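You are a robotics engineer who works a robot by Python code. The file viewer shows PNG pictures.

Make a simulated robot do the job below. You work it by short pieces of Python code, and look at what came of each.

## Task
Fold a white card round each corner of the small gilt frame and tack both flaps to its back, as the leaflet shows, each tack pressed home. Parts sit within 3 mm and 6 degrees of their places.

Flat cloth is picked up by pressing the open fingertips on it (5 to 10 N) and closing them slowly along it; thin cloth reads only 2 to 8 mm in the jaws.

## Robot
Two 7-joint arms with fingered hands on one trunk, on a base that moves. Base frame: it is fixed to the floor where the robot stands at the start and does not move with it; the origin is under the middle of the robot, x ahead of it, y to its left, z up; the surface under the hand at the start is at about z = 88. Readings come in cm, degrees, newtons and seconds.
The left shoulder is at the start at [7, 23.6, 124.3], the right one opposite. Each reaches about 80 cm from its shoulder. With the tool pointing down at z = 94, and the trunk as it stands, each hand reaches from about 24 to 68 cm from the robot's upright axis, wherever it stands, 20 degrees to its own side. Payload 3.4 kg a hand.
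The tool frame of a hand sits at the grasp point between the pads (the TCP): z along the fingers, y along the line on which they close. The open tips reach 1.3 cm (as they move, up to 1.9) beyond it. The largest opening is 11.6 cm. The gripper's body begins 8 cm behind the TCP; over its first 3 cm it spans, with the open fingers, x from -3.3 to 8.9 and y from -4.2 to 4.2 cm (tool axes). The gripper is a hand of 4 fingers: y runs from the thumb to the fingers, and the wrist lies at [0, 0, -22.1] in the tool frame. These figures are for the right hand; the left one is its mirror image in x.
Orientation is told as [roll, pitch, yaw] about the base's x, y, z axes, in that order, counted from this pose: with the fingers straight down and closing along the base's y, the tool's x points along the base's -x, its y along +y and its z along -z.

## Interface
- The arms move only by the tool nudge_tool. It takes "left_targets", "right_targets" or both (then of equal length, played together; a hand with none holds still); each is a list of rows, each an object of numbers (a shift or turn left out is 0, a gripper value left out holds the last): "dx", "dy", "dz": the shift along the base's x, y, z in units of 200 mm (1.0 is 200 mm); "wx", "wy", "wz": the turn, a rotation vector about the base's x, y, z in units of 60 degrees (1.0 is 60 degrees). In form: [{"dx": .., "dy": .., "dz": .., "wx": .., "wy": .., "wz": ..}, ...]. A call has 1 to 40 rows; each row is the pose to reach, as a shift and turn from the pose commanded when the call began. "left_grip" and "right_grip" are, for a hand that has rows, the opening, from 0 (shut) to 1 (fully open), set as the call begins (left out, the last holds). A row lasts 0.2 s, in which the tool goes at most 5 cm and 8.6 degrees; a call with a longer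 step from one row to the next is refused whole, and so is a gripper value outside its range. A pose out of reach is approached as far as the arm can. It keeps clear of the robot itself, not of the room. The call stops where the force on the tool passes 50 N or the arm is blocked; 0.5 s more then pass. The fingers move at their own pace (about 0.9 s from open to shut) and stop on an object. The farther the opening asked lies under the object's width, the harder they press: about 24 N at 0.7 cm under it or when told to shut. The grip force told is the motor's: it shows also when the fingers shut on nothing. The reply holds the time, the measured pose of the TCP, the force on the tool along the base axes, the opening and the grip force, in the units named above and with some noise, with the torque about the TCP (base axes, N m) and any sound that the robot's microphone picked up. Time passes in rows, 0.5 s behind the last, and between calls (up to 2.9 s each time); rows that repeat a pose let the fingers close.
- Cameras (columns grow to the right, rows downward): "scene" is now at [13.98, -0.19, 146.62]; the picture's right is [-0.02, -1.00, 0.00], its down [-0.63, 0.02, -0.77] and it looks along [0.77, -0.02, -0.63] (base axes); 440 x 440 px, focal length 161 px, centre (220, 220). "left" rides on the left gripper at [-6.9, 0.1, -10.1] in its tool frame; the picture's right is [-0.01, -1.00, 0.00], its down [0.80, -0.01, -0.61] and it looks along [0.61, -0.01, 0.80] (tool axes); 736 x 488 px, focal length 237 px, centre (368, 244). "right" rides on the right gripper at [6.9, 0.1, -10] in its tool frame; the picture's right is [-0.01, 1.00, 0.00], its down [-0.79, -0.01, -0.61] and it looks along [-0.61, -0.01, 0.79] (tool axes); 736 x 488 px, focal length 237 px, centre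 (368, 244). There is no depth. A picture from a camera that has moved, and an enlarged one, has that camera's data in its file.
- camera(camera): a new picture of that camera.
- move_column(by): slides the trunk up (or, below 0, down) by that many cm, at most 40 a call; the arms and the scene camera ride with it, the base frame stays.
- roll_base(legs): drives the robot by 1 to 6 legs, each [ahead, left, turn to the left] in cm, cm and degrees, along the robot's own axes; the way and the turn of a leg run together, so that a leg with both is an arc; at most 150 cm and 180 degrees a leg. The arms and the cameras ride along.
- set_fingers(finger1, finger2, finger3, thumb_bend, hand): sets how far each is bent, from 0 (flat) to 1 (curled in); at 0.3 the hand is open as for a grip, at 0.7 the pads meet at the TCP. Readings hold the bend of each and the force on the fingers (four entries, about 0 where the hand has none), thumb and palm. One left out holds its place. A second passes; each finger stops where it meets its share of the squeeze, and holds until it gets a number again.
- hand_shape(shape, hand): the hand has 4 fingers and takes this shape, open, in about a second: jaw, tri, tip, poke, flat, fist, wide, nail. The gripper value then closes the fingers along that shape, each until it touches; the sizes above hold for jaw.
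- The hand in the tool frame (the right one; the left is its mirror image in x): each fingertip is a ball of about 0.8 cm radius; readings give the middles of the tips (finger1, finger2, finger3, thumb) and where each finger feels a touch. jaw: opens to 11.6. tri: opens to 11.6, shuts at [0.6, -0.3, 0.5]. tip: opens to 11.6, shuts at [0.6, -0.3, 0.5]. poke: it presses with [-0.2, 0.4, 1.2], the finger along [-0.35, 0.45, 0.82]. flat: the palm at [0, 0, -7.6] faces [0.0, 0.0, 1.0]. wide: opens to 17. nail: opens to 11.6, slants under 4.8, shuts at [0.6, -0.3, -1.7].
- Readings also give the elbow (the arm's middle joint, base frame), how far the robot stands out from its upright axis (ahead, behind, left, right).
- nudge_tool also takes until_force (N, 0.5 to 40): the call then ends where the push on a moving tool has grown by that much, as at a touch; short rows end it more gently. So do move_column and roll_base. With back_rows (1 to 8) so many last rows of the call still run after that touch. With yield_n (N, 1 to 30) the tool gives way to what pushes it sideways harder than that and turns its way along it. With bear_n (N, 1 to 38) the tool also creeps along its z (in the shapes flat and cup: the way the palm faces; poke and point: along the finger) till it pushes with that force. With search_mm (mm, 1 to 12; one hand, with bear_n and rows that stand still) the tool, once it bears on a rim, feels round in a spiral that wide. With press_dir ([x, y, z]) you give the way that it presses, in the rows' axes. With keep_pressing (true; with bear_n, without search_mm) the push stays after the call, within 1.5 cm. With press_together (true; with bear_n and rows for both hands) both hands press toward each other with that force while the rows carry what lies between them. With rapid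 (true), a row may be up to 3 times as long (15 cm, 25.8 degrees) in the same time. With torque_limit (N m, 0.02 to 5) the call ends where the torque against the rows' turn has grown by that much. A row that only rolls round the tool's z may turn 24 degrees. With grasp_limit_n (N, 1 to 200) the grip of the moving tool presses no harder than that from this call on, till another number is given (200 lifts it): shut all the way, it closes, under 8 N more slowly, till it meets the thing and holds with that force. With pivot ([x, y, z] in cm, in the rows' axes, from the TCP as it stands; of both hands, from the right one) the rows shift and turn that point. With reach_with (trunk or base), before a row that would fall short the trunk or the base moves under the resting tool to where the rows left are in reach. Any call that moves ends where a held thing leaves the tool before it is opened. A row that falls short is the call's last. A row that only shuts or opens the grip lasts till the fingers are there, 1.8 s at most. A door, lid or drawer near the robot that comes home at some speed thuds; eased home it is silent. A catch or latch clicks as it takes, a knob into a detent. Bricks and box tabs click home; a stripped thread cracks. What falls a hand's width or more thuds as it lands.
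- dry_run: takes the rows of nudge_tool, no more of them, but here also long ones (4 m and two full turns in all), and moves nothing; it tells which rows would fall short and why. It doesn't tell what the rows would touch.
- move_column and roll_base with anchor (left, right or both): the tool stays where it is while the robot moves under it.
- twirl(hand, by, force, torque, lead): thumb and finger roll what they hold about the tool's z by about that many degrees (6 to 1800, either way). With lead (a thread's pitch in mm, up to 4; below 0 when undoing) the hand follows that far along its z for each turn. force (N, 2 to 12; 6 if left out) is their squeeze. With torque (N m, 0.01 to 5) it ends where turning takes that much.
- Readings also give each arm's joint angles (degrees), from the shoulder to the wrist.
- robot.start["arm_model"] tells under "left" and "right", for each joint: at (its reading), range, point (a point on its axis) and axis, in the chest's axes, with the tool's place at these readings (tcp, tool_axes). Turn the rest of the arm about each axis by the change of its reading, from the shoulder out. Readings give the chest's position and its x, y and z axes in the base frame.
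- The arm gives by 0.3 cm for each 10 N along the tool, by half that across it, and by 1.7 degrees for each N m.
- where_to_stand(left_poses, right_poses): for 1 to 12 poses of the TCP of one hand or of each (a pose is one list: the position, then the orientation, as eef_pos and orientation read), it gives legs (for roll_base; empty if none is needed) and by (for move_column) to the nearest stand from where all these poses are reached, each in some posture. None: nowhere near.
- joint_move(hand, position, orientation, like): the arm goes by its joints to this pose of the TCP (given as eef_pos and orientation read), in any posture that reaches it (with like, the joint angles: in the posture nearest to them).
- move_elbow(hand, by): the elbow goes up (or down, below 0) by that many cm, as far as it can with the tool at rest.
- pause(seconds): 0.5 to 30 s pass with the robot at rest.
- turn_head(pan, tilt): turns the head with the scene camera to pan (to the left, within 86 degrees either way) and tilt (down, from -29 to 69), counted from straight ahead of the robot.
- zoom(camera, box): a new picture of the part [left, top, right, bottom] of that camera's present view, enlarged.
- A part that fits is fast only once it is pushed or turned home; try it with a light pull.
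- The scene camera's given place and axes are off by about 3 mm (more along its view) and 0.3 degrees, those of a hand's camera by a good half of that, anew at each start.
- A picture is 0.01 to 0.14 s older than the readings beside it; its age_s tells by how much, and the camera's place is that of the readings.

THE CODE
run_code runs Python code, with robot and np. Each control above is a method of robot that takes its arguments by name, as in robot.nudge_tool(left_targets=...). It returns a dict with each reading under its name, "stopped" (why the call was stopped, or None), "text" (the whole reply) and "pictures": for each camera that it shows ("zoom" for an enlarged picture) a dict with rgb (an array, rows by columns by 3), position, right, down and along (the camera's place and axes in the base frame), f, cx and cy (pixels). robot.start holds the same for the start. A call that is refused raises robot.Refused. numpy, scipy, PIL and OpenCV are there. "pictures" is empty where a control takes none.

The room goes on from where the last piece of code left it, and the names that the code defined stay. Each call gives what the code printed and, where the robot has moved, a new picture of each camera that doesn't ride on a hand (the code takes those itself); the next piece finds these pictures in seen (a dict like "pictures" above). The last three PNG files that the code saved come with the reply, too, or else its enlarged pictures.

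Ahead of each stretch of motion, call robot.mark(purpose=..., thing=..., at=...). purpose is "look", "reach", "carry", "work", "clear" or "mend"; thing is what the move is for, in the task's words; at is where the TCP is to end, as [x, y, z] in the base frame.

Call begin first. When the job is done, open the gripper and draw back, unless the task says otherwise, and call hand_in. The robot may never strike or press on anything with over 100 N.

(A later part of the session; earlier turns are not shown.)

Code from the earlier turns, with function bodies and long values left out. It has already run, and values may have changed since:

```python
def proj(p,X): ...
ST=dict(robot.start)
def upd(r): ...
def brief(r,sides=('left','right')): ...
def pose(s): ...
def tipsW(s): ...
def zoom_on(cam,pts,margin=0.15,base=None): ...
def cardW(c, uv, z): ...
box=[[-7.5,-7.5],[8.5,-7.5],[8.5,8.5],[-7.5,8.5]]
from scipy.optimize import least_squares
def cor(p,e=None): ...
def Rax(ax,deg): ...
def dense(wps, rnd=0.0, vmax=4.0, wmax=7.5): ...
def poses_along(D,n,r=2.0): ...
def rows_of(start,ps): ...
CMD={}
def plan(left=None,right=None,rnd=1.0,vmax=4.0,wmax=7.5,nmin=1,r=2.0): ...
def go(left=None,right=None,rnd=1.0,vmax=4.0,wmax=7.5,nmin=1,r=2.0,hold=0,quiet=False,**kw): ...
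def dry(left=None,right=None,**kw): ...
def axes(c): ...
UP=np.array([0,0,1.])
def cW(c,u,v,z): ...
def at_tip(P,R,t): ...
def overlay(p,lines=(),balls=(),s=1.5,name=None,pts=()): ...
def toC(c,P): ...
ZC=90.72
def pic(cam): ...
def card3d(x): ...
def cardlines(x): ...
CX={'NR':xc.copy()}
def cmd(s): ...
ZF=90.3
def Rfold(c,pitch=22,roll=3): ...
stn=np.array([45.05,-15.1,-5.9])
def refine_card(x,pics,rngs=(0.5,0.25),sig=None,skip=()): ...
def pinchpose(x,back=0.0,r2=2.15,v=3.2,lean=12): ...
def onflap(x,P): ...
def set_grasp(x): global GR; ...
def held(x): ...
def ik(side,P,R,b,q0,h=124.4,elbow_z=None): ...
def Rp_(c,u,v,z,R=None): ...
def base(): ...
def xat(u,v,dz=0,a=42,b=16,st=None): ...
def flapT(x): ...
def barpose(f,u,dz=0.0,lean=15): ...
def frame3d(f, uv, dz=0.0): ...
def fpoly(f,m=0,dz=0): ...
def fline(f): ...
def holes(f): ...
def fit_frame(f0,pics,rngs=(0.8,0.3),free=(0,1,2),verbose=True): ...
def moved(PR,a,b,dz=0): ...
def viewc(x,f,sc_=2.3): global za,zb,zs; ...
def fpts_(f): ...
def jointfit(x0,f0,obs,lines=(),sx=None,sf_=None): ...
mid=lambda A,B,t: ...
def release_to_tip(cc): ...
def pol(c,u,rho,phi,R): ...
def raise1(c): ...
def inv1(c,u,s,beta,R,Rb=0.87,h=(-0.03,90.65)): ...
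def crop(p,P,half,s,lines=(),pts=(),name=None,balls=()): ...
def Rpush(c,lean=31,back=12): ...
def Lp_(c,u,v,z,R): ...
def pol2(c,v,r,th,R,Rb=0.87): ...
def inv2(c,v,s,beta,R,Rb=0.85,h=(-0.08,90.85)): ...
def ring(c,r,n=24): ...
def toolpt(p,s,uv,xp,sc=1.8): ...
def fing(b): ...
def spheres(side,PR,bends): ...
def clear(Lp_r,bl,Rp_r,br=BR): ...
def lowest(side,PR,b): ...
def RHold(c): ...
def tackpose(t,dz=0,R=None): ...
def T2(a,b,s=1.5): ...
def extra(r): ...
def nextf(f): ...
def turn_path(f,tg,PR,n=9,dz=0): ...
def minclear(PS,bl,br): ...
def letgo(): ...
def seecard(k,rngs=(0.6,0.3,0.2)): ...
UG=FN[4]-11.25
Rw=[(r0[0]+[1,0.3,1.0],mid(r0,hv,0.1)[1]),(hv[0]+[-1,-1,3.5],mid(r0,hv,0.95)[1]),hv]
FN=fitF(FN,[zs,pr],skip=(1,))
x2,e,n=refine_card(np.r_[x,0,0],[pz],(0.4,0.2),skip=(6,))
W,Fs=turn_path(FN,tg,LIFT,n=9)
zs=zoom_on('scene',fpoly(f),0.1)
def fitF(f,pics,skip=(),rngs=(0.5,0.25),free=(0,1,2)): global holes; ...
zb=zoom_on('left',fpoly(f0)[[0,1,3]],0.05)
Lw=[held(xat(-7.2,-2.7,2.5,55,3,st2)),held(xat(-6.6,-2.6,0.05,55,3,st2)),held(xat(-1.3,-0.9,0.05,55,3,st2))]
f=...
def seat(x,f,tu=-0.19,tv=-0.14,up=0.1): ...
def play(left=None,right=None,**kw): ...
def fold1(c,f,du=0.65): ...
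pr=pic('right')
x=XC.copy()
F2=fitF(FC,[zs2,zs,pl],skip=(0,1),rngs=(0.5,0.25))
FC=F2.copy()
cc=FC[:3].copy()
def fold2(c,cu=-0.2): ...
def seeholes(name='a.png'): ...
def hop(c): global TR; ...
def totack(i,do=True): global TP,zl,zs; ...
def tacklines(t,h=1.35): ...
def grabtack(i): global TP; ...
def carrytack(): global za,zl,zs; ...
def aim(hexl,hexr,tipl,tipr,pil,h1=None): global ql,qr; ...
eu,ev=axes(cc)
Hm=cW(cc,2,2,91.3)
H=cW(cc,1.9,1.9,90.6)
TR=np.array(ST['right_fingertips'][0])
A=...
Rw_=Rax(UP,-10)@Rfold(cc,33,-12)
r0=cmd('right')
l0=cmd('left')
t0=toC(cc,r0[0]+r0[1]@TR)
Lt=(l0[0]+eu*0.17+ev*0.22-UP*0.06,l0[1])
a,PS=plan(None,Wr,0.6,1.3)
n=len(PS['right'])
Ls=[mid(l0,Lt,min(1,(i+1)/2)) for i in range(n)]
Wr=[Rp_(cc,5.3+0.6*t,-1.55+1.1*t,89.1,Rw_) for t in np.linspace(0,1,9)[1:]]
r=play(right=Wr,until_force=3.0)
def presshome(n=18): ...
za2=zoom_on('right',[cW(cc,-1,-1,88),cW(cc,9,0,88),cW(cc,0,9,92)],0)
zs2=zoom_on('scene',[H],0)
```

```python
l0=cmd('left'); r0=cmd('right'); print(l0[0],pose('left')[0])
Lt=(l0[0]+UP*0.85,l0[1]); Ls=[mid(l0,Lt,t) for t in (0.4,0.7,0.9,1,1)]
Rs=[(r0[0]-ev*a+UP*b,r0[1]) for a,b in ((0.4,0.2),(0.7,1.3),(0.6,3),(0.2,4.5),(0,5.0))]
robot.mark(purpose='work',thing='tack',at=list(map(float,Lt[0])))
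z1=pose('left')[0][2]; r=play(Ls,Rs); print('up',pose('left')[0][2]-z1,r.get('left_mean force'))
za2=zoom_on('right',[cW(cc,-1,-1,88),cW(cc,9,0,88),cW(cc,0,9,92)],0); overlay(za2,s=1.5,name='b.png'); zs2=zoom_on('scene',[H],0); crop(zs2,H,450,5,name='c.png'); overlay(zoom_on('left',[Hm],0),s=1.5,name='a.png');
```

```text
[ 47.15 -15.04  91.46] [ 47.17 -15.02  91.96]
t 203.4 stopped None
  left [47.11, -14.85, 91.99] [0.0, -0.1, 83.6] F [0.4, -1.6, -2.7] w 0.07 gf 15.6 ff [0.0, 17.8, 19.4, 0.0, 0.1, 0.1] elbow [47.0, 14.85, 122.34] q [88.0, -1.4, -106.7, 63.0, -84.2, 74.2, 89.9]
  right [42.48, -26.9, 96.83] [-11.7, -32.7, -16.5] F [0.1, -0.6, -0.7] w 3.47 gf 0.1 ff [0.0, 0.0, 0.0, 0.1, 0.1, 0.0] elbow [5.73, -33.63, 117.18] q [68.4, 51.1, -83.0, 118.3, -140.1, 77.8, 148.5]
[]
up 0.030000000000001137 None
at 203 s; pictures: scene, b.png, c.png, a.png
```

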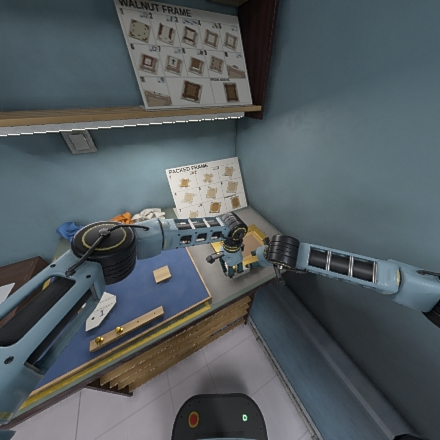

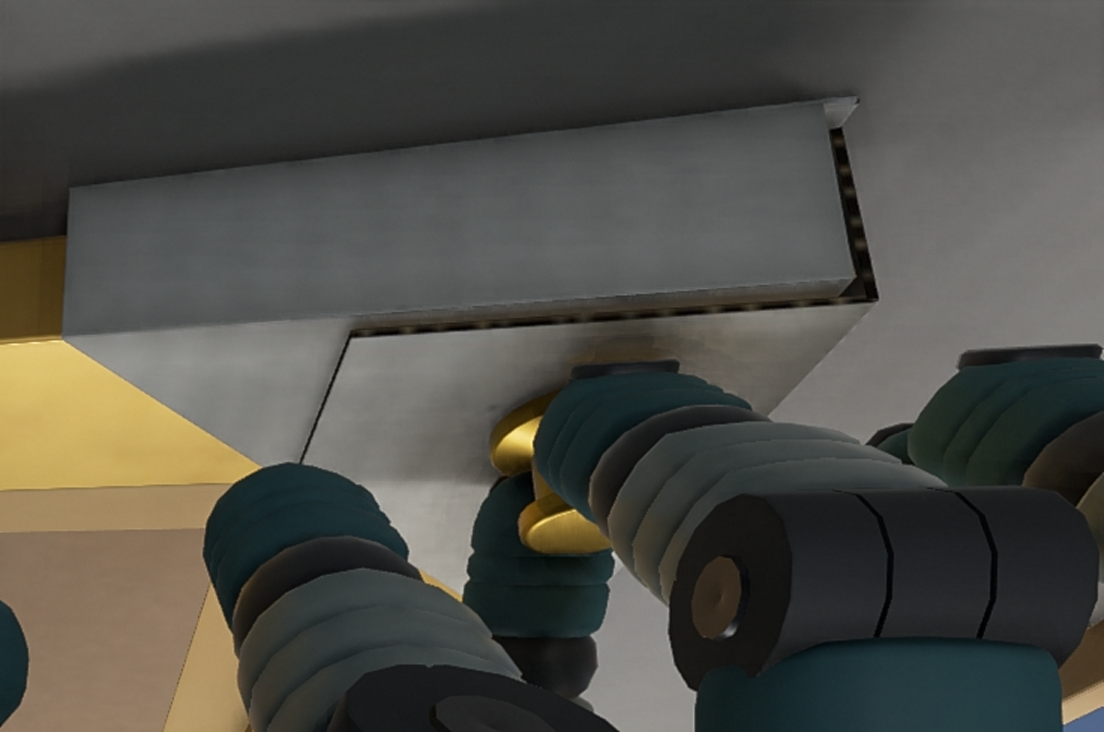

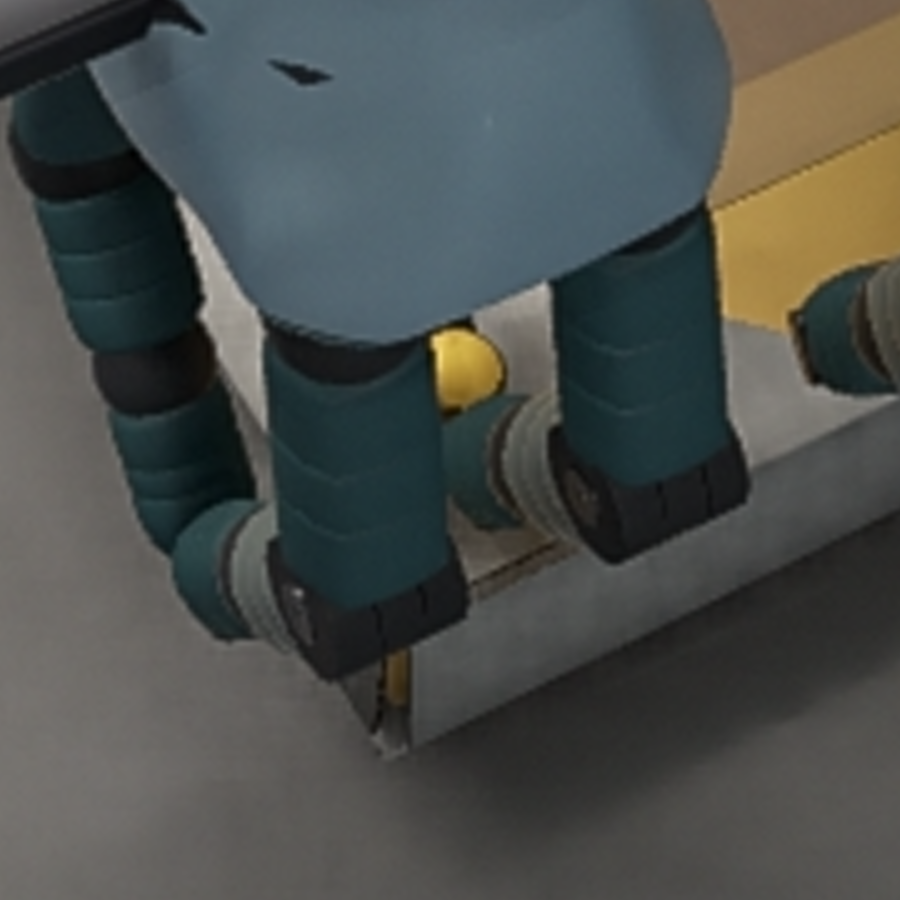

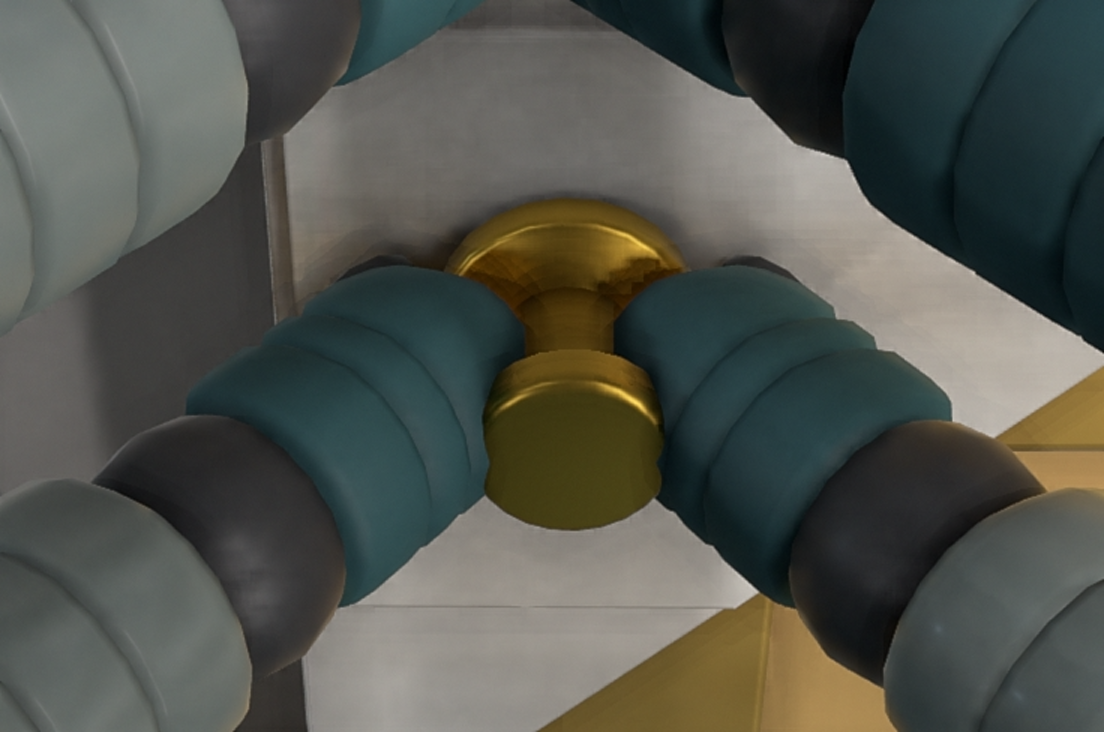

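```python
def plan_next(k,pk,via):
    global FN,UG,x,Lw,Rw,A
    FN=nextf(FC); UG=FN[4]-11.25; x=CX[k]; A=pinchpose(x,4.2,**pk); B6=pinchpose(x,6.5,**pk)
    l0=cmd('left'); r0=cmd('right'); eu,ev=axes(cc)
    L1=[(l0[0]-UP*0.1,l0[1]),(l0[0]+UP*0.7,l0[1]),(l0[0]+UP*2.4,l0[1])]
    sv=dict(CMD); CMD['left']=L1[-1]
    Lw=[(l0[0]+UP*6-eu*2,mid(l0,A,0.05)[1]),(np.array(via),mid(l0,A,0.8)[1]),(B6[0]+UP*0.8,A[1]),A]
    a,PS=plan(Lw,None,1.5,4.2,7.8,1,1.5); Ls=L1+PS['left']; CMD['left']=l0
    hv=barpose(FN,UG,2.2)
    Rw=[(r0[0]+[1,0.3,0.5],mid(r0,hv,0.1)[1]),(hv[0]+[-1,-1,3.5],mid(r0,hv,0.95)[1]),hv]
    a,PS=plan(None,Rw,1.5,4,7.5,len(Ls)-4); Rs=[r0]*(len(Ls)-len(PS['right']))+PS['right']
    print(len(Ls),len(Rs),minclear({'left':Ls,'right':Rs},[.63]*4,[.53]*4))
    print('left lows',[round(float((lambda A,ra,na:(A[:,2]-ra).min())(*spheres('left',w,[.63]*4))),1) for w in Ls])
    print('right lows',[round(float((lambda A,ra,na:(A[:,2]-ra).min())(*spheres('right',w,[.53]*4))),1) for w in Rs])
    d=robot.dry_run(left_targets=rows_of(l0,Ls),right_targets=rows_of(r0,Rs)); print(d['text'])
    return Ls,Rs,'every row' in d['text']
FC[:2]+=(eu*0.05+ev*0.1)[:2]
PK=dict(r2=2.3,v=3.1,lean=20)
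Ls,Rs,ok=plan_next('FR',PK,[74,12.5,100.5])
d=robot.dry_run(left_targets=rows_of(cmd('left'),Ls+[pinchpose(x,0,**PK)]),right_targets=rows_of(cmd('right'),Rs+[barpose(FN,UG)])); print(d['text'])
print([w[0].round(1).tolist() for w in Ls])
```

```text
18 18 (np.float64(2.54), 'f2p', 'f1p')
left lows [90.9, 91.7, 93.4, 92.4, 95.7, 96.9, 97.0, 97.0, 97.1, 97.3, 97.4, 97.6, 97.8, 97.8, 97.1, 95.9, 94.1, 93.0]
right lows [94.1, 94.1, 94.1, 94.1, 94.2, 94.3, 94.4, 94.4, 94.3, 94.3, 94.2, 94.1, 94.0, 93.8, 93.2, 92.2, 91.1, 90.6]
every row is in reach
left fingertips at the last pose, as now bent (base frame): [[84.9, 13.2, 95.5], [81.2, 12.7, 94.6], [81.2, 11.5, 96.1], [84.7, 12.7, 96.3]]
right fingertips at the last pose, as now bent (base frame): [[55.4, -11.0, 90.4], [58.5, -17.0, 91.8], [58.3, -18.9, 92.3], [55.0, -14.5, 94.0]]
every row is in reach
left fingertips at the last pose, as now bent (base frame): [[86.0, 9.9, 93.2], [82.4, 9.4, 92.3], [82.3, 8.2, 93.8], [85.9, 9.4, 94.0]]
right fingertips at the last pose, as now bent (base frame): [[55.4, -11.0, 88.2], [58.5, -17.0, 89.6], [58.3, -18.9, 90.1], [55.0, -14.5, 91.8]]
[[47.2, -15.0, 92.2], [47.2, -15.0, 93.0], [47.2, -15.0, 94.7], [47.2, -14.3, 93.8], [47.8, -12.9, 97.2], [49.9, -10.6, 98.5], [52.8, -7.9, 98.8], [55.7, -5.1, 99.0], [58.6, -2.3, 99.2], [61.5, 0.5, 99.5], [64.4, 3.3, 99.7], [67.3, 6.1, 99.9], [70.2, 8.9, 100.2], [73.2, 11.5, 100.3], [76.4, 13.1, 99.8], [79.8, 13.9, 98.8], [82.4, 13.5, 97.0], [83.1, 12.8, 96.0]]
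at 203 s; pictures: scene
```

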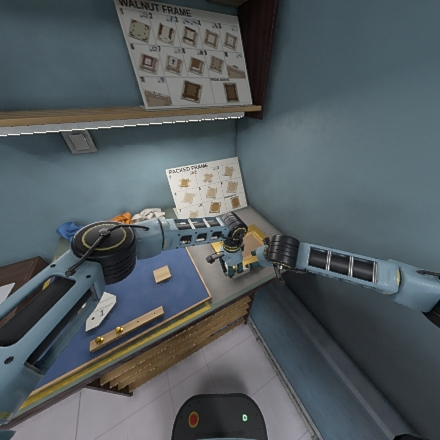

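```python
def path(start,W,rnd=1.0,vmax=4.0,wmax=7.5,nmin=1,r=2.0):
    D=dense([start]+W,rnd,vmax,wmax); n=max(nmin,int(np.ceil(D[0][-1]+r*0.85))); return poses_along(D,n,r)
def plan_next(k,pk,via):
    global FN,UG,x,Lw,Rw,A
    FN=nextf(FC); UG=FN[4]-11.25; x=CX[k]; A=pinchpose(x,4.2,**pk); B6=pinchpose(x,6.5,**pk)
    l0=cmd('left'); r0=cmd('right'); eu,ev=axes(cc)
    L1=[(l0[0]-UP*0.1,l0[1]),(l0[0]+UP*0.7,l0[1]),(l0[0]+UP*2.4,l0[1])]
    Lw=[(l0[0]+UP*6-eu*2,mid(l0,A,0.05)[1]),(np.array(via),mid(l0,A,0.8)[1]),(B6[0]+UP*0.8,A[1]),A]
    Ls=L1+path(L1[-1],Lw,1.5,4.2,7.8,1,1.5)
    hv=barpose(FN,UG,2.2)
    Rw=[(r0[0]+[1,0.3,0.5],mid(r0,hv,0.1)[1]),(hv[0]+[-1,-1,3.5],mid(r0,hv,0.95)[1]),hv]
    P=path(r0,Rw,1.5,4,7.5,len(Ls)-4); Rs=[r0]*(len(Ls)-len(P))+P
    print(len(Ls),len(Rs),minclear({'left':Ls,'right':Rs},[.63]*4,[.53]*4))
    print('left lows',[round(float((lambda A,ra,na:(A[:,2]-ra).min())(*spheres('left',w,[.63]*4))),1) for w in Ls])
    d=robot.dry_run(left_targets=rows_of(l0,Ls),right_targets=rows_of(r0,Rs)); print(d['text'])
    return Ls,Rs,'every row' in d['text']
def run_next(Ls,Rs,k,skip):
    global FN,zs,pr,zb,x
    robot.mark(purpose='reach',thing='white card and small gilt frame',at=list(map(float,A[0])))
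    r=play(Ls,Rs,left_grip=0.18,right_grip=0.4)
    print(toC(FN,tipsW('right')),onflap(x,tipsW('left')))
    pr=pic('right'); zs=zoom_on('scene',fpoly(FN),0.05)
    bx=np.concatenate([cardW(x[:3],box,ZC+z) for z in (0,5)]); zb=zoom_on('left',bx,0.0); pz=zoom_on('scene',bx,0.05)
    x,e,n=refine_card(x,[pz],(0.5,0.25),skip=(6,)); CX[k]=x; print(x,e,n)
    overlay(pr,fline(FN),s=1.6,name='a.png',pts=holes(FN)); overlay(pz,cardlines(x),s=2.0,name='b.png'); overlay(zb,cardlines(x),name='c.png')
Ls,Rs,ok=plan_next('FR',PK,[74,12.5,100.5])
if ok: run_next(Ls,Rs,'FR',(1,2))
```

```text
18 18 (np.float64(2.54), 'f2p', 'f1p')
left lows [90.9, 91.7, 93.4, 94.7, 96.6, 96.9, 97.0, 97.1, 97.2, 97.3, 97.5, 97.7, 97.8, 97.7, 97.0, 95.9, 94.1, 93.0]
every row is in reach
left fingertips at the last pose, as now bent (base frame): [[84.9, 13.2, 95.5], [81.2, 12.7, 94.6], [81.2, 11.5, 96.1], [84.7, 12.7, 96.3]]
right fingertips at the last pose, as now bent (base frame): [[55.4, -11.0, 90.4], [58.5, -17.0, 91.8], [58.3, -18.9, 92.3], [55.0, -14.5, 94.0]]
t 208.6 stopped None
  left [82.93, 12.97, 95.91] [-56.0, -11.2, 11.2] F [0.4, -1.1, 0.2] w 2.0 gf 0.2 ff [0.0, 0.0, 0.0, 0.0, 0.1, 0.0] elbow [50.7, 43.09, 118.99] q [71.2, 60.5, -91.8, 60.0, -27.5, 37.2, -93.5]
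  right [56.74, -17.65, 92.55] [-15.4, -0.3, -6.5] F [0.3, -0.7, -0.9] w 4.69 gf 0.1 ff [0.0, 0.1, 0.1, 0.0, 0.1, 0.0] elbow [26.48, -14.94, 118.25] q [77.2, -10.8, -85.4, 32.1, -117.4, 87.3, 108.5]
[]
[[11.33 -1.3  91.19]
 [ 7.66 -1.31 91.31]
 [ 7.67  4.81 92.88]
 [11.35  4.91 93.02]] [[ 6.97  3.25 -1.96]
 [ 5.78 -0.27 -2.08]
 [ 5.73 -0.24  1.69]
 [ 6.91  3.2   1.6 ]]
[80.78  5.25 -5.63 90.73  0.03  0.07 31.77  3.89] 0.009281764978470376 8
at 209 s; pictures: scene, a.png, b.png, c.png
```

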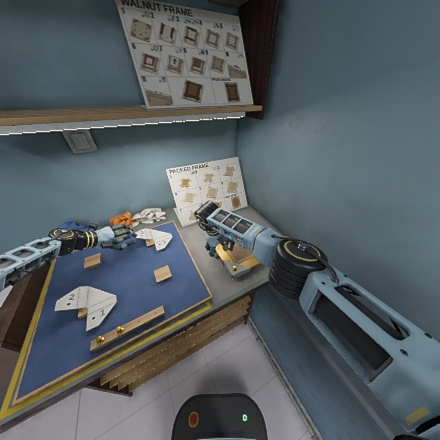

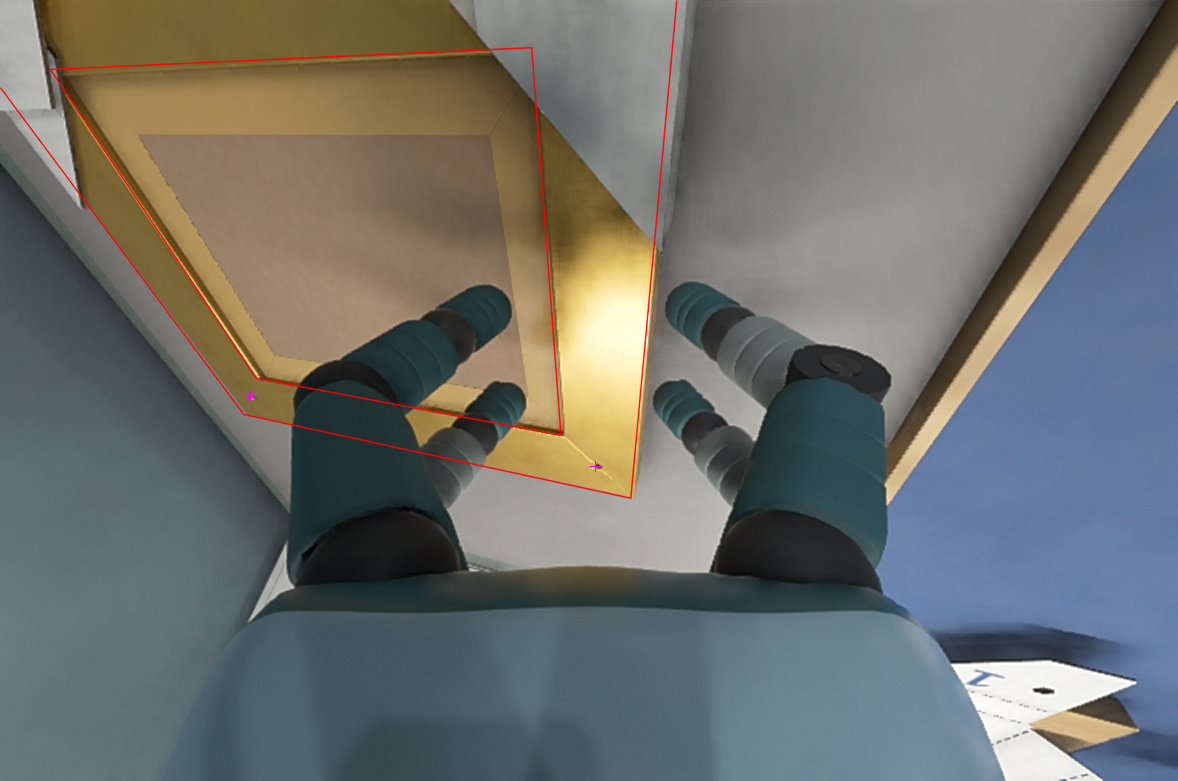

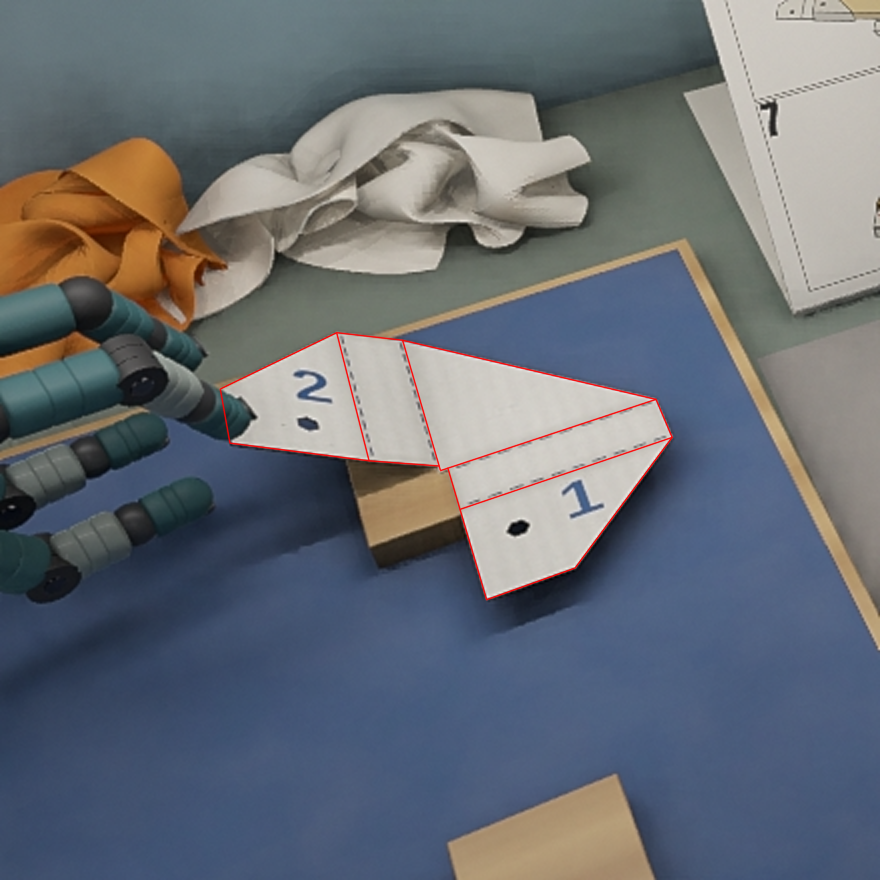

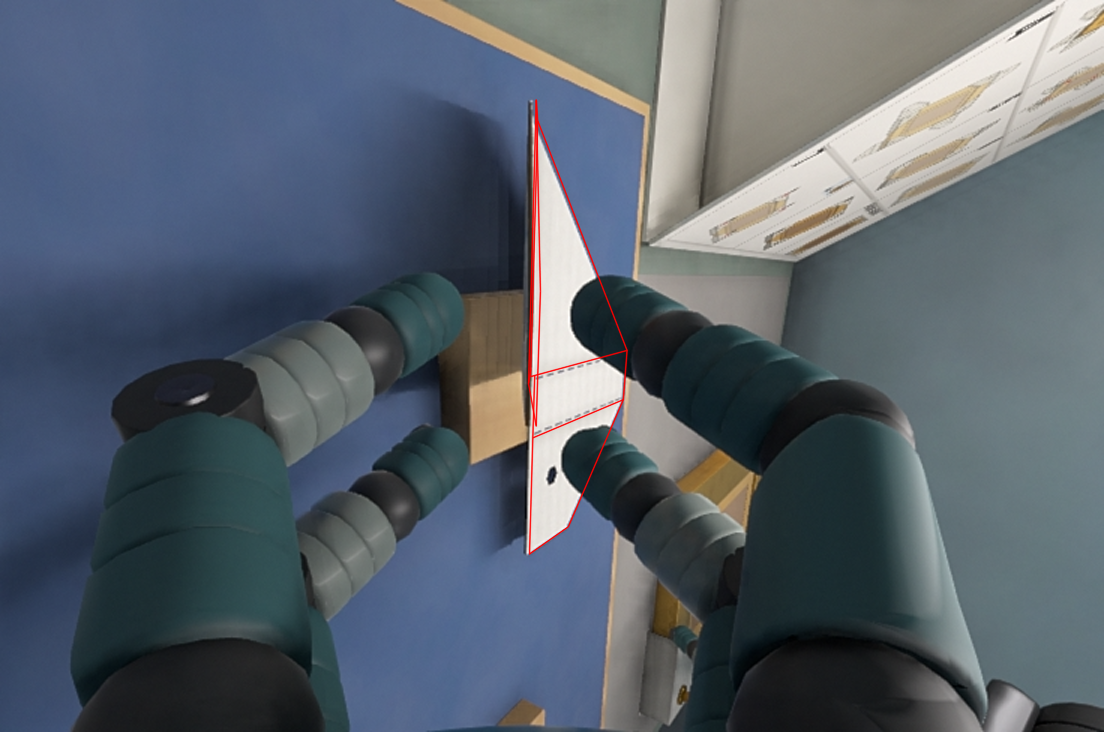

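```python
def grip_both(pk,dv=0.05,up=0.15):
    global x2,pr
    eu,ev=axes(FN); bp=barpose(FN,UG); bp=(bp[0]+ev*dv+UP*0.1,bp[1]); pp=pinchpose(x,0,**pk); pp=(pp[0]+UP*up,pp[1])
    robot.mark(purpose='reach',thing='white card and small gilt frame',at=list(map(float,pp[0])))
    r=go([pp],[bp],vmax=1.5,r=1.5)
    print(toC(FN,tipsW('right')),onflap(x,tipsW('left')))
    r=upd(robot.nudge_tool(left_targets=[{}],right_targets=[{}],left_grip=0.0,right_grip=0.0,grasp_limit_n=22)); brief(r)
    print(toC(FN,tipsW('right')),onflap(x,tipsW('left')),r.get('right_touch'))
    pz=zoom_on('scene',np.concatenate([cardW(x[:3],box,ZC+z) for z in (0,5)]))
    x2,e,n=refine_card(np.r_[x,0,0],[pz],(0.4,0.2),skip=(6,)); print(x2,e,n)
    set_grasp(x2); print(GR)
    pr=pic('right'); overlay(pr,fline(FN),s=1.6,name='a.png',pts=holes(FN)); overlay(pz,cardlines(x2),s=2.2,name='b.png')
grip_both(PK)
```

```text
t 210.2 stopped None
  left [84.02, 9.6, 93.74] [-56.0, -11.2, 11.1] F [-0.5, 0.9, -0.1] w 2.0 gf 0.1 ff [0.0, 0.0, 0.1, 0.0, 0.1, 0.0] elbow [51.8, 39.36, 117.15] q [69.2, 51.2, -90.3, 49.5, -26.7, 37.9, -95.4]
  right [56.6, -17.71, 90.56] [-15.4, -0.3, -6.5] F [-0.7, -0.6, -0.6] w 4.69 gf 0.1 ff [0.0, 0.1, 0.0, 0.0, 0.1, 0.0] elbow [26.55, -13.36, 117.69] q [75.4, -13.1, -86.2, 27.5, -117.9, 84.4, 107.1]
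   miss left [-0.12  0.12 -0.08] 0.39
   miss right [ 0.17 -0.11 -0.06] 0.51
    ["left joints allow a turn about the tool's z of: [80.0, -290.0]", "right joints allow a turn about the tool's z of: [70.0, -280.0]"]
[[11.46 -1.22 89.2 ]
 [ 7.79 -1.23 89.32]
 [ 7.8   4.89 90.89]
 [11.48  4.99 91.03]] [[ 3.07  4.71 -1.83]
 [ 1.88  1.19 -1.95]
 [ 1.82  1.22  1.82]
 [ 3.    4.66  1.73]]
t 212.2 stopped None
  left [83.98, 9.64, 93.77] [-56.0, -11.2, 11.2] F [-0.4, -0.1, 1.1] w 0.0 gf 21.8 ff [21.8, 19.7, 19.5, 0.0, 22.2, 0.1] elbow [51.8, 39.36, 117.15] q [69.2, 51.0, -90.4, 49.3, -26.7, 37.9, -95.4]
  right [56.67, -17.38, 90.7] [-15.6, -0.4, -6.4] F [0.9, 2.0, 5.5] w 2.94 gf 21.7 ff [17.2, 16.5, 24.9, 0.0, 20.5, 0.0] elbow [26.9, -13.46, 117.86] q [75.5, -13.0, -86.4, 28.0, -118.1, 84.7, 107.6]
[[11.47 -0.38 89.84]
 [ 7.65 -0.52 89.78]
 [ 7.69  3.23 90.83]
 [11.59  3.33 90.97]] [[ 3.17  4.72 -0.73]
 [ 1.89  1.05 -0.64]
 [ 1.92  1.14  0.43]
 [ 3.16  4.52  0.32]] [[1.86, 1.46, 0.49], [-1.88, 1.59, 0.53], [-1.86, -1.85, 1.08], [1.91, -1.92, 1.11]]
[80.76  5.32 -5.25 90.73 -0.13  0.23 31.43  3.71 -0.97 -0.68] 0.010047371386370733 9
(array([ 2.91,  2.76, -0.12]), array([[-0.35,  0.02, -0.94],
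       [-0.94,  0.01,  0.35],
       [ 0.02,  1.  ,  0.01]]))
at 212 s; pictures: scene, a.png, b.png
```

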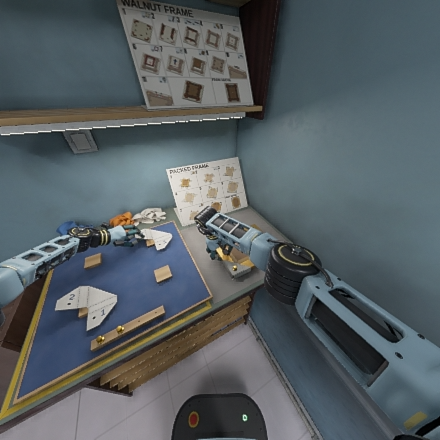

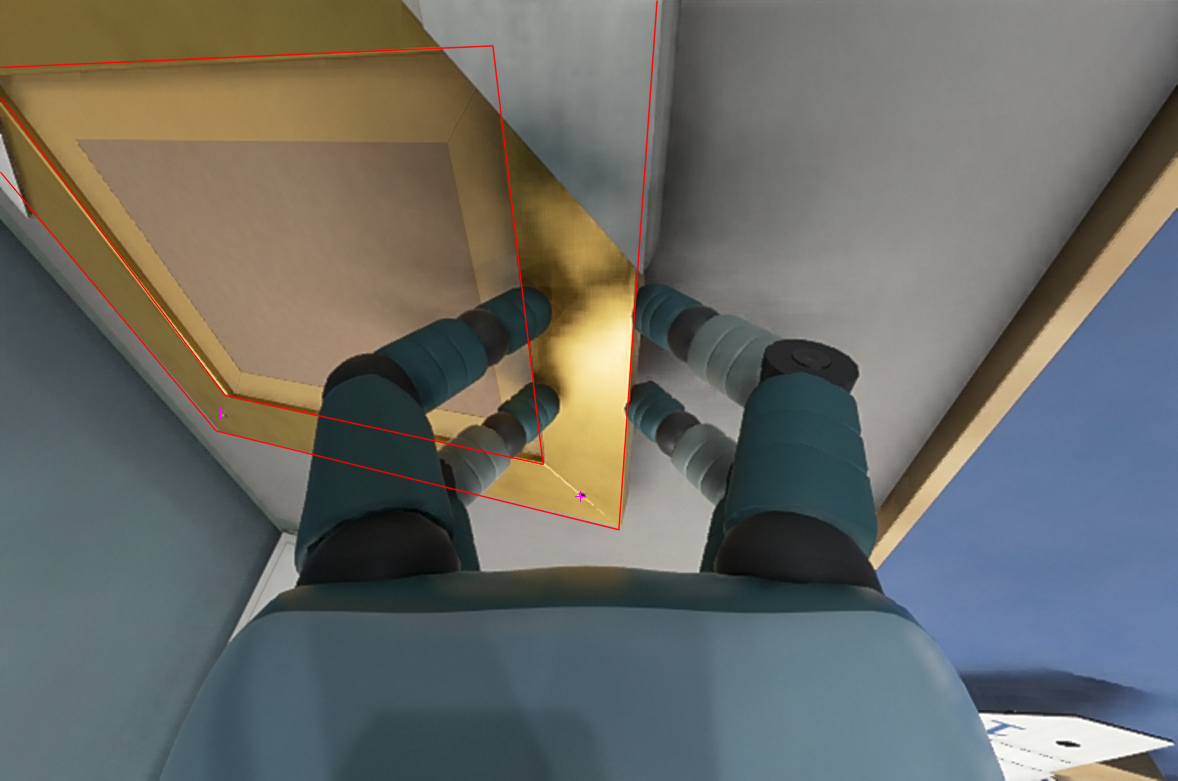

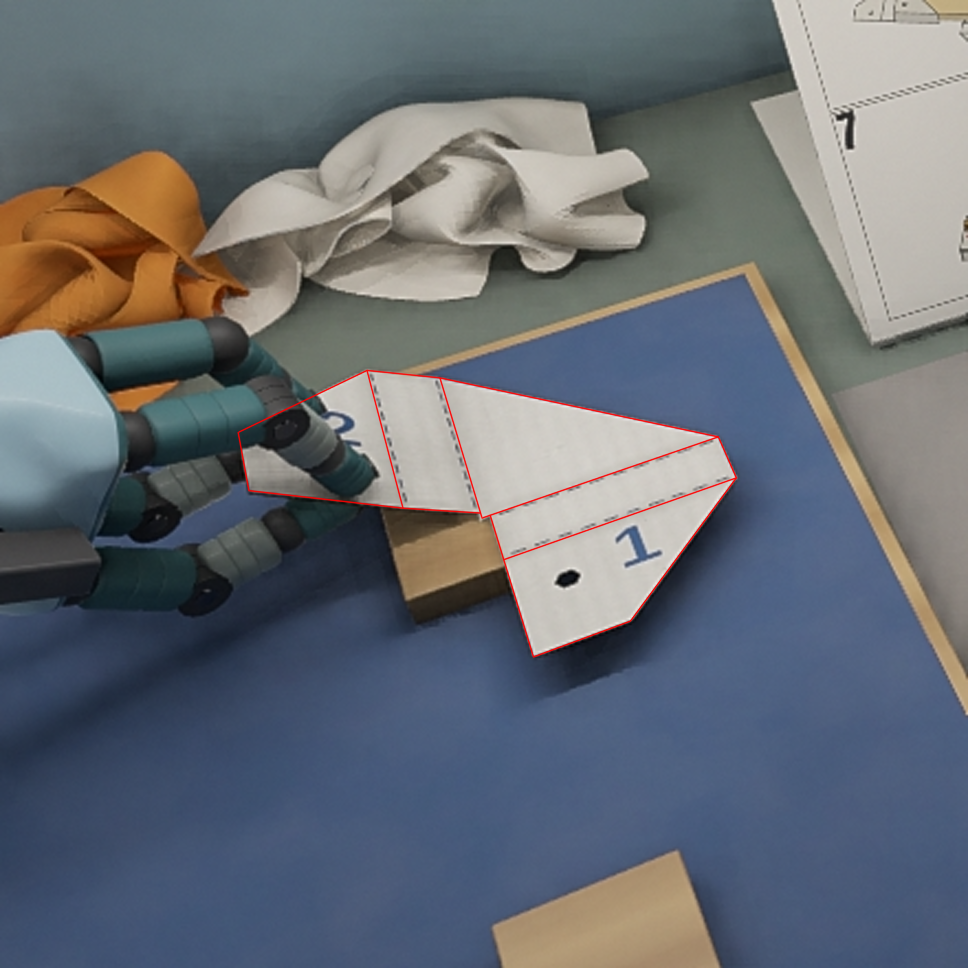

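```python
def turn_and_bring(tg,lift=0.85,bring=True,hi=0.3):
    global W,Fs
    eu,ev=axes(FN); r0=cmd('right'); l0=cmd('left')
    LIFT=(r0[0]+UP*lift,Rax(eu,-np.degrees(0.7/FN[5]))@r0[1])
    W,Fs=turn_path(FN,tg,LIFT,n=12)
    Rs=[mid(r0,LIFT,0.45),LIFT]+path(LIFT,W,0.3,2.0,5.5,1,2.5)
    SB=held(xat(-8.5,-2.8,7.5,55,3))
    Lw=[(l0[0]+UP*3.5,l0[1]),(np.r_[l0[0][:2]*0.5+SB[0][:2]*0.5,SB[0][2]+hi],mid(l0,SB,0.35)[1]),SB]
    Ls=path(l0,Lw,0.8,3.5,5,len(Rs),3.0); assert len(Ls)==len(Rs)
    cl=[]
    Pc=np.array(list(card3d(x2).values())); Pt=(Pc-pose('left')[0])@pose('left')[1]
    for a,b in zip(Ls,Rs):
        P=a[0]+Pt@a[1].T; S,ra,_=spheres('right',b,[.6]*4); cl.append((round(float((np.linalg.norm(P[:,None]-S[None],axis=2)-ra).min()),1),round(float(P[:,2].min()),1)))
    print(len(Rs),minclear({'left':Ls,'right':Rs},[.71]*4,[.6]*4),cl)
    d=robot.dry_run(left_targets=rows_of(l0,Ls),right_targets=rows_of(r0,Rs)); print(d['text'].split('\n')[0])
    if 'every row' not in d['text'] or min(c[0] for c in cl)<2: return False
    robot.mark(purpose='carry',thing='small gilt frame and white card',at=list(map(float,W[-1][0])))
    r=play(Ls,Rs); print(r['right_torque'],r.get('right_touch')); return True
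def seeframe(f0,skip,rngs=(1.0,0.5,0.25)):
    global pr,zs,zb,F2
    pr=pic('right'); zs=zoom_on('scene',fpoly(f0),0.1); zb=zoom_on('left',fpoly(f0)[[0,1,3]],0.05)
    F2=fitF(f0,[zs,zb],skip=skip,rngs=rngs,free=(0,1,2)); F2=fitF(F2,[zs,zb,pr],skip=skip,rngs=(0.25,),free=(0,1,2,6)); print(toC(stn,[F2[0],F2[1],0]))
    overlay(pr,fline(F2),s=1.6,name='a.png',pts=holes(F2)); overlay(zs,fline(F2),s=2.2,name='b.png',pts=holes(F2)); overlay(zb,fline(F2),s=1.6,name='c.png',pts=holes(F2))
if turn_and_bring(np.array([44.35,-14.85,-4.3])): seeframe(np.r_[44.95,-14.75,-6.2,ZF,FN[4:6],0.7,0],(1,2))
```

```text
21 (np.float64(13.69), 'f3p', 'wrist') [(19.7, 91.3), (19.6, 92.7), (19.0, 94.1), (17.6, 94.6), (16.3, 94.8), (15.1, 94.9), (14.1, 95.1), (13.2, 95.3), (12.3, 95.5), (11.5, 95.7), (10.8, 95.8), (10.2, 95.6), (9.3, 95.2), (8.4, 94.8), (7.6, 94.4), (6.9, 93.9), (6.4, 93.5), (6.3, 93.2), (6.7, 92.8), (7.3, 92.6), (7.5, 92.5)]
every row is in reach
t 217.8 stopped None
  left [45.88, -3.65, 100.3] [-32.8, -17.6, 4.7] F [0.0, 0.1, -0.1] w 0.0 gf 21.8 ff [21.7, 20.7, 20.3, 0.0, 22.0, 0.0] elbow [53.24, 33.21, 127.67] q [102.7, 39.7, -113.9, 133.7, -132.3, 60.6, 50.5]
  right [45.31, -24.79, 91.17] [-13.6, -0.2, 85.8] F [-1.5, -1.2, -0.9] w 2.84 gf 22.0 ff [17.7, 16.5, 22.4, 0.0, 19.3, 0.0] elbow [10.63, -32.58, 118.0] q [75.1, 40.1, -89.9, 92.9, -108.0, 68.8, 27.1]
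[]
[0.09, -0.17, -0.3] [[1.9, 1.51, 0.54], [-1.81, 1.4, 0.57], [-2.29, -2.15, 1.23], [1.71, -1.99, 1.14]]
frame [ 45.35 -14.36  -7.92  90.3   21.05  26.05   0.7    0.  ] edges 7 holes [('scene', 3), ('left', 0)] res 0.62
frame [ 45.23 -14.7   -7.18  90.3   21.05  26.05   0.31   0.  ] edges 9 holes [('scene', 3), ('left', 0)] res 0.39
[-0.41  0.14  0.  ]
at 218 s; pictures: scene, a.png, b.png, c.png
```

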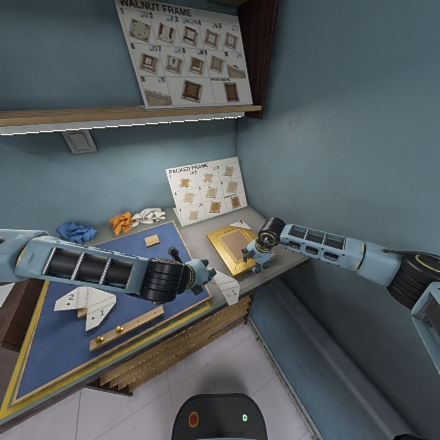

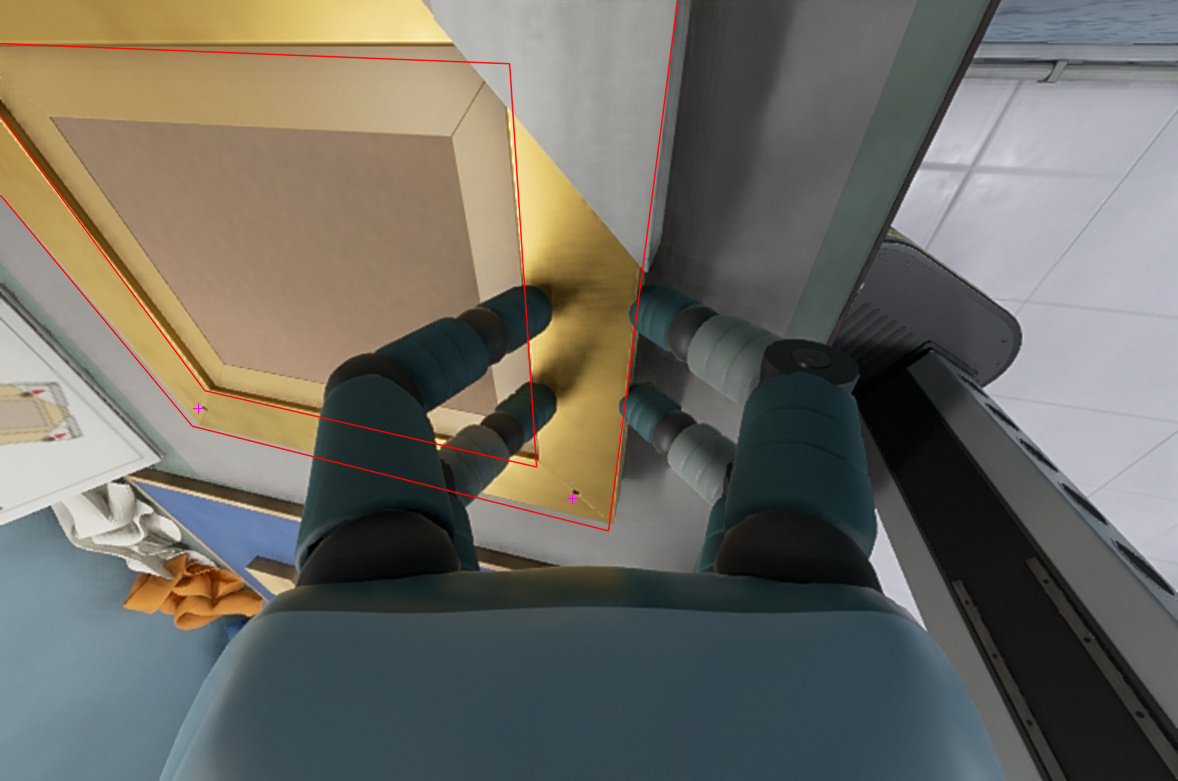

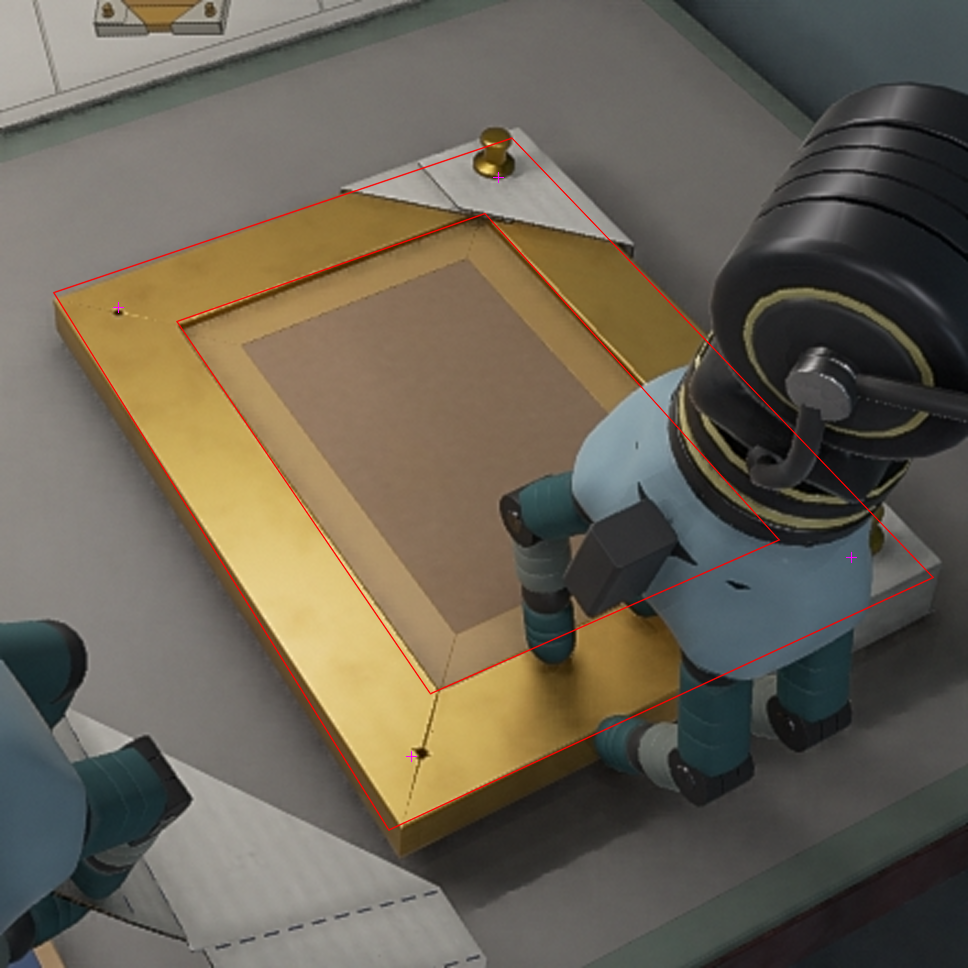

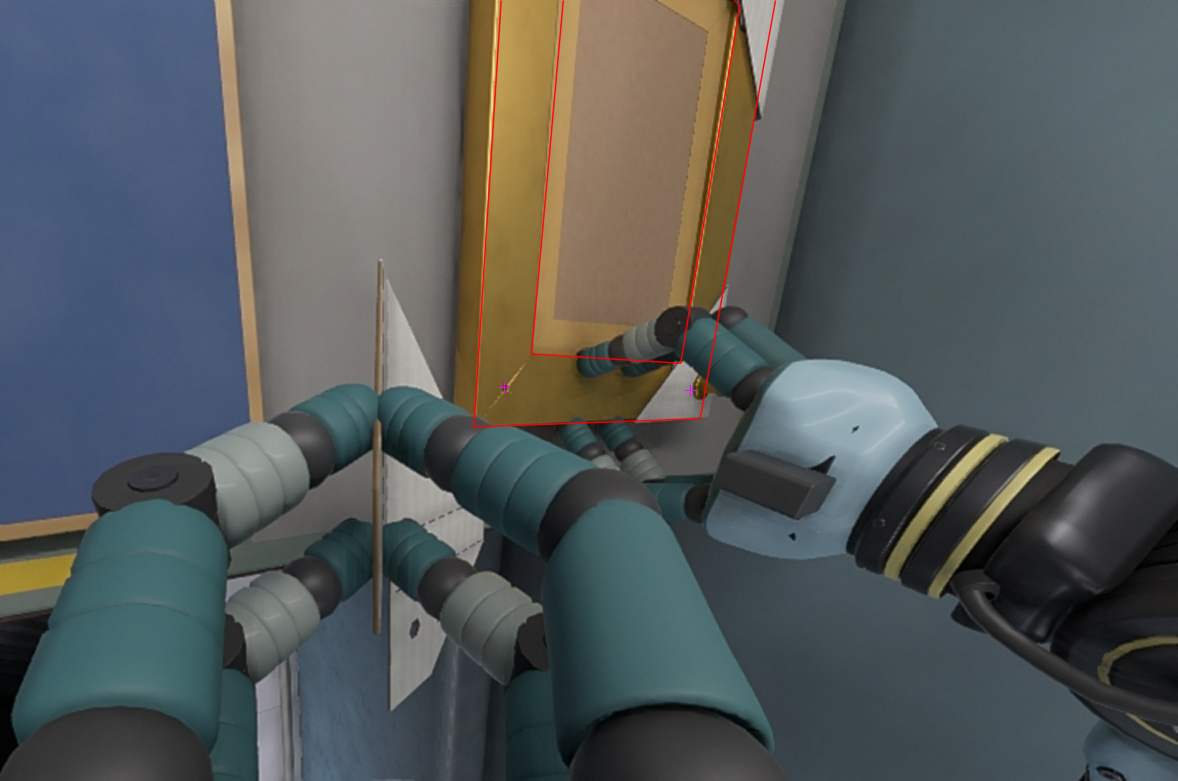

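```python
def fitpts(f0,obs,sig=(1,1,2,.02,.01,.01,.4,.05)):
    f0=np.array(f0,float); sig=np.array(sig)
    def fn(y):
        f=y[:8]; r=[(f-f0)/sig]
        for i,(p,s,L_) in enumerate(obs):
            e=y[8+3*i:11+3*i]; q=cor(p); q['position']=q['position']+e; r.append(e/0.12)
            for uv3,uv in L_:
                P=frame3d(f,uv3); r.append((proj(q,P)-np.array(uv)/s)*((P-q['position'])@q['along'])/q['f']/0.05)
        return np.concatenate(r)
    s=least_squares(fn,np.r_[f0,np.zeros(3*len(obs))],loss='soft_l1'); print(s.x[:8],np.abs(s.fun).max().round(1),toC(stn,[s.x[0],s.x[1],0])); return s.x[:8]
Hv=FN[5]
F2=fitpts(np.r_[45.1,-15,-6.8,ZF,FN[4:6],0.5,0],[(zs,2.2,[((1.9,1.9),(421,753)),((3.6,3.6),(437,691)),((1.9,Hv-1.9),(118,312)),((3.6,Hv-3.6),(182,326)),((0,0),(400,825))]),(zb,1.6,[((1.9,1.9),(507,386)),((3.6,3.6),(532,354))]),(pr,1.6,[((1.9,1.9),(576,493)),((3.6,3.6),(539,460))])])
```

```text
[ 45.13 -15.06  -6.32  90.29  21.05  26.05   0.42  -0.05] 3.3 [-0.05  0.07  0.  ]
at 218 s; pictures: none, as the robot has not moved
```

```python
def slide_in(F2,st2,dz):
    global f,x
    Rt=moved(cmd('right'),F2,st2,dz); eu,ev=axes(st2); Rt=(Rt[0],Rax(eu,-np.degrees(dz/F2[5]))@Rt[1])
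    Lw=[held(xat(-7.2,-2.7,2.5,55,3,st2)),held(xat(-6.6,-2.6,0.12,55,3,st2)),held(xat(-1.3,-0.9,0.12,55,3,st2))]
    Ls=path(cmd('left'),Lw,0.6,1.5); r0=cmd('right'); Rs=[mid(r0,Rt,min(1,(i+1)/4)) for i in range(len(Ls))]
    print(minclear({'left':Ls,'right':Rs},[.71]*4,[.6]*4))
    robot.mark(purpose='carry',thing='white card',at=list(map(float,Lw[-1][0])))
    r=play(Ls,Rs)
    f=np.r_[st2,ZF,F2[4:6],F2[6]+dz,0]; x=xat(-1.3,-0.9,0,55,3,st2); viewc(x,f)
st2=np.array([44.9,-15.0,-6.3]); slide_in(F2,st2,0.35)
```

```text
(np.float64(8.1), 'f3p', 'palm')
t 220.6 stopped None
  left [47.16, -11.04, 92.85] [-32.7, -17.5, 4.0] F [-0.5, 0.1, -0.7] w 0.0 gf 22.2 ff [21.6, 21.1, 20.8, 0.0, 22.0, 0.0] elbow [52.78, 25.94, 123.0] q [89.9, 24.3, -114.8, 112.1, -139.9, 55.1, 51.3]
  right [45.16, -24.78, 91.62] [-12.7, -0.3, 85.9] F [-0.1, -1.3, -3.0] w 2.83 gf 21.8 ff [16.7, 16.5, 21.9, 0.1, 19.4, 0.0] elbow [11.23, -32.52, 118.47] q [75.4, 40.1, -89.9, 92.9, -107.4, 69.8, 26.8]
[]
at 221 s; pictures: scene, a.png, b.png, c.png
```

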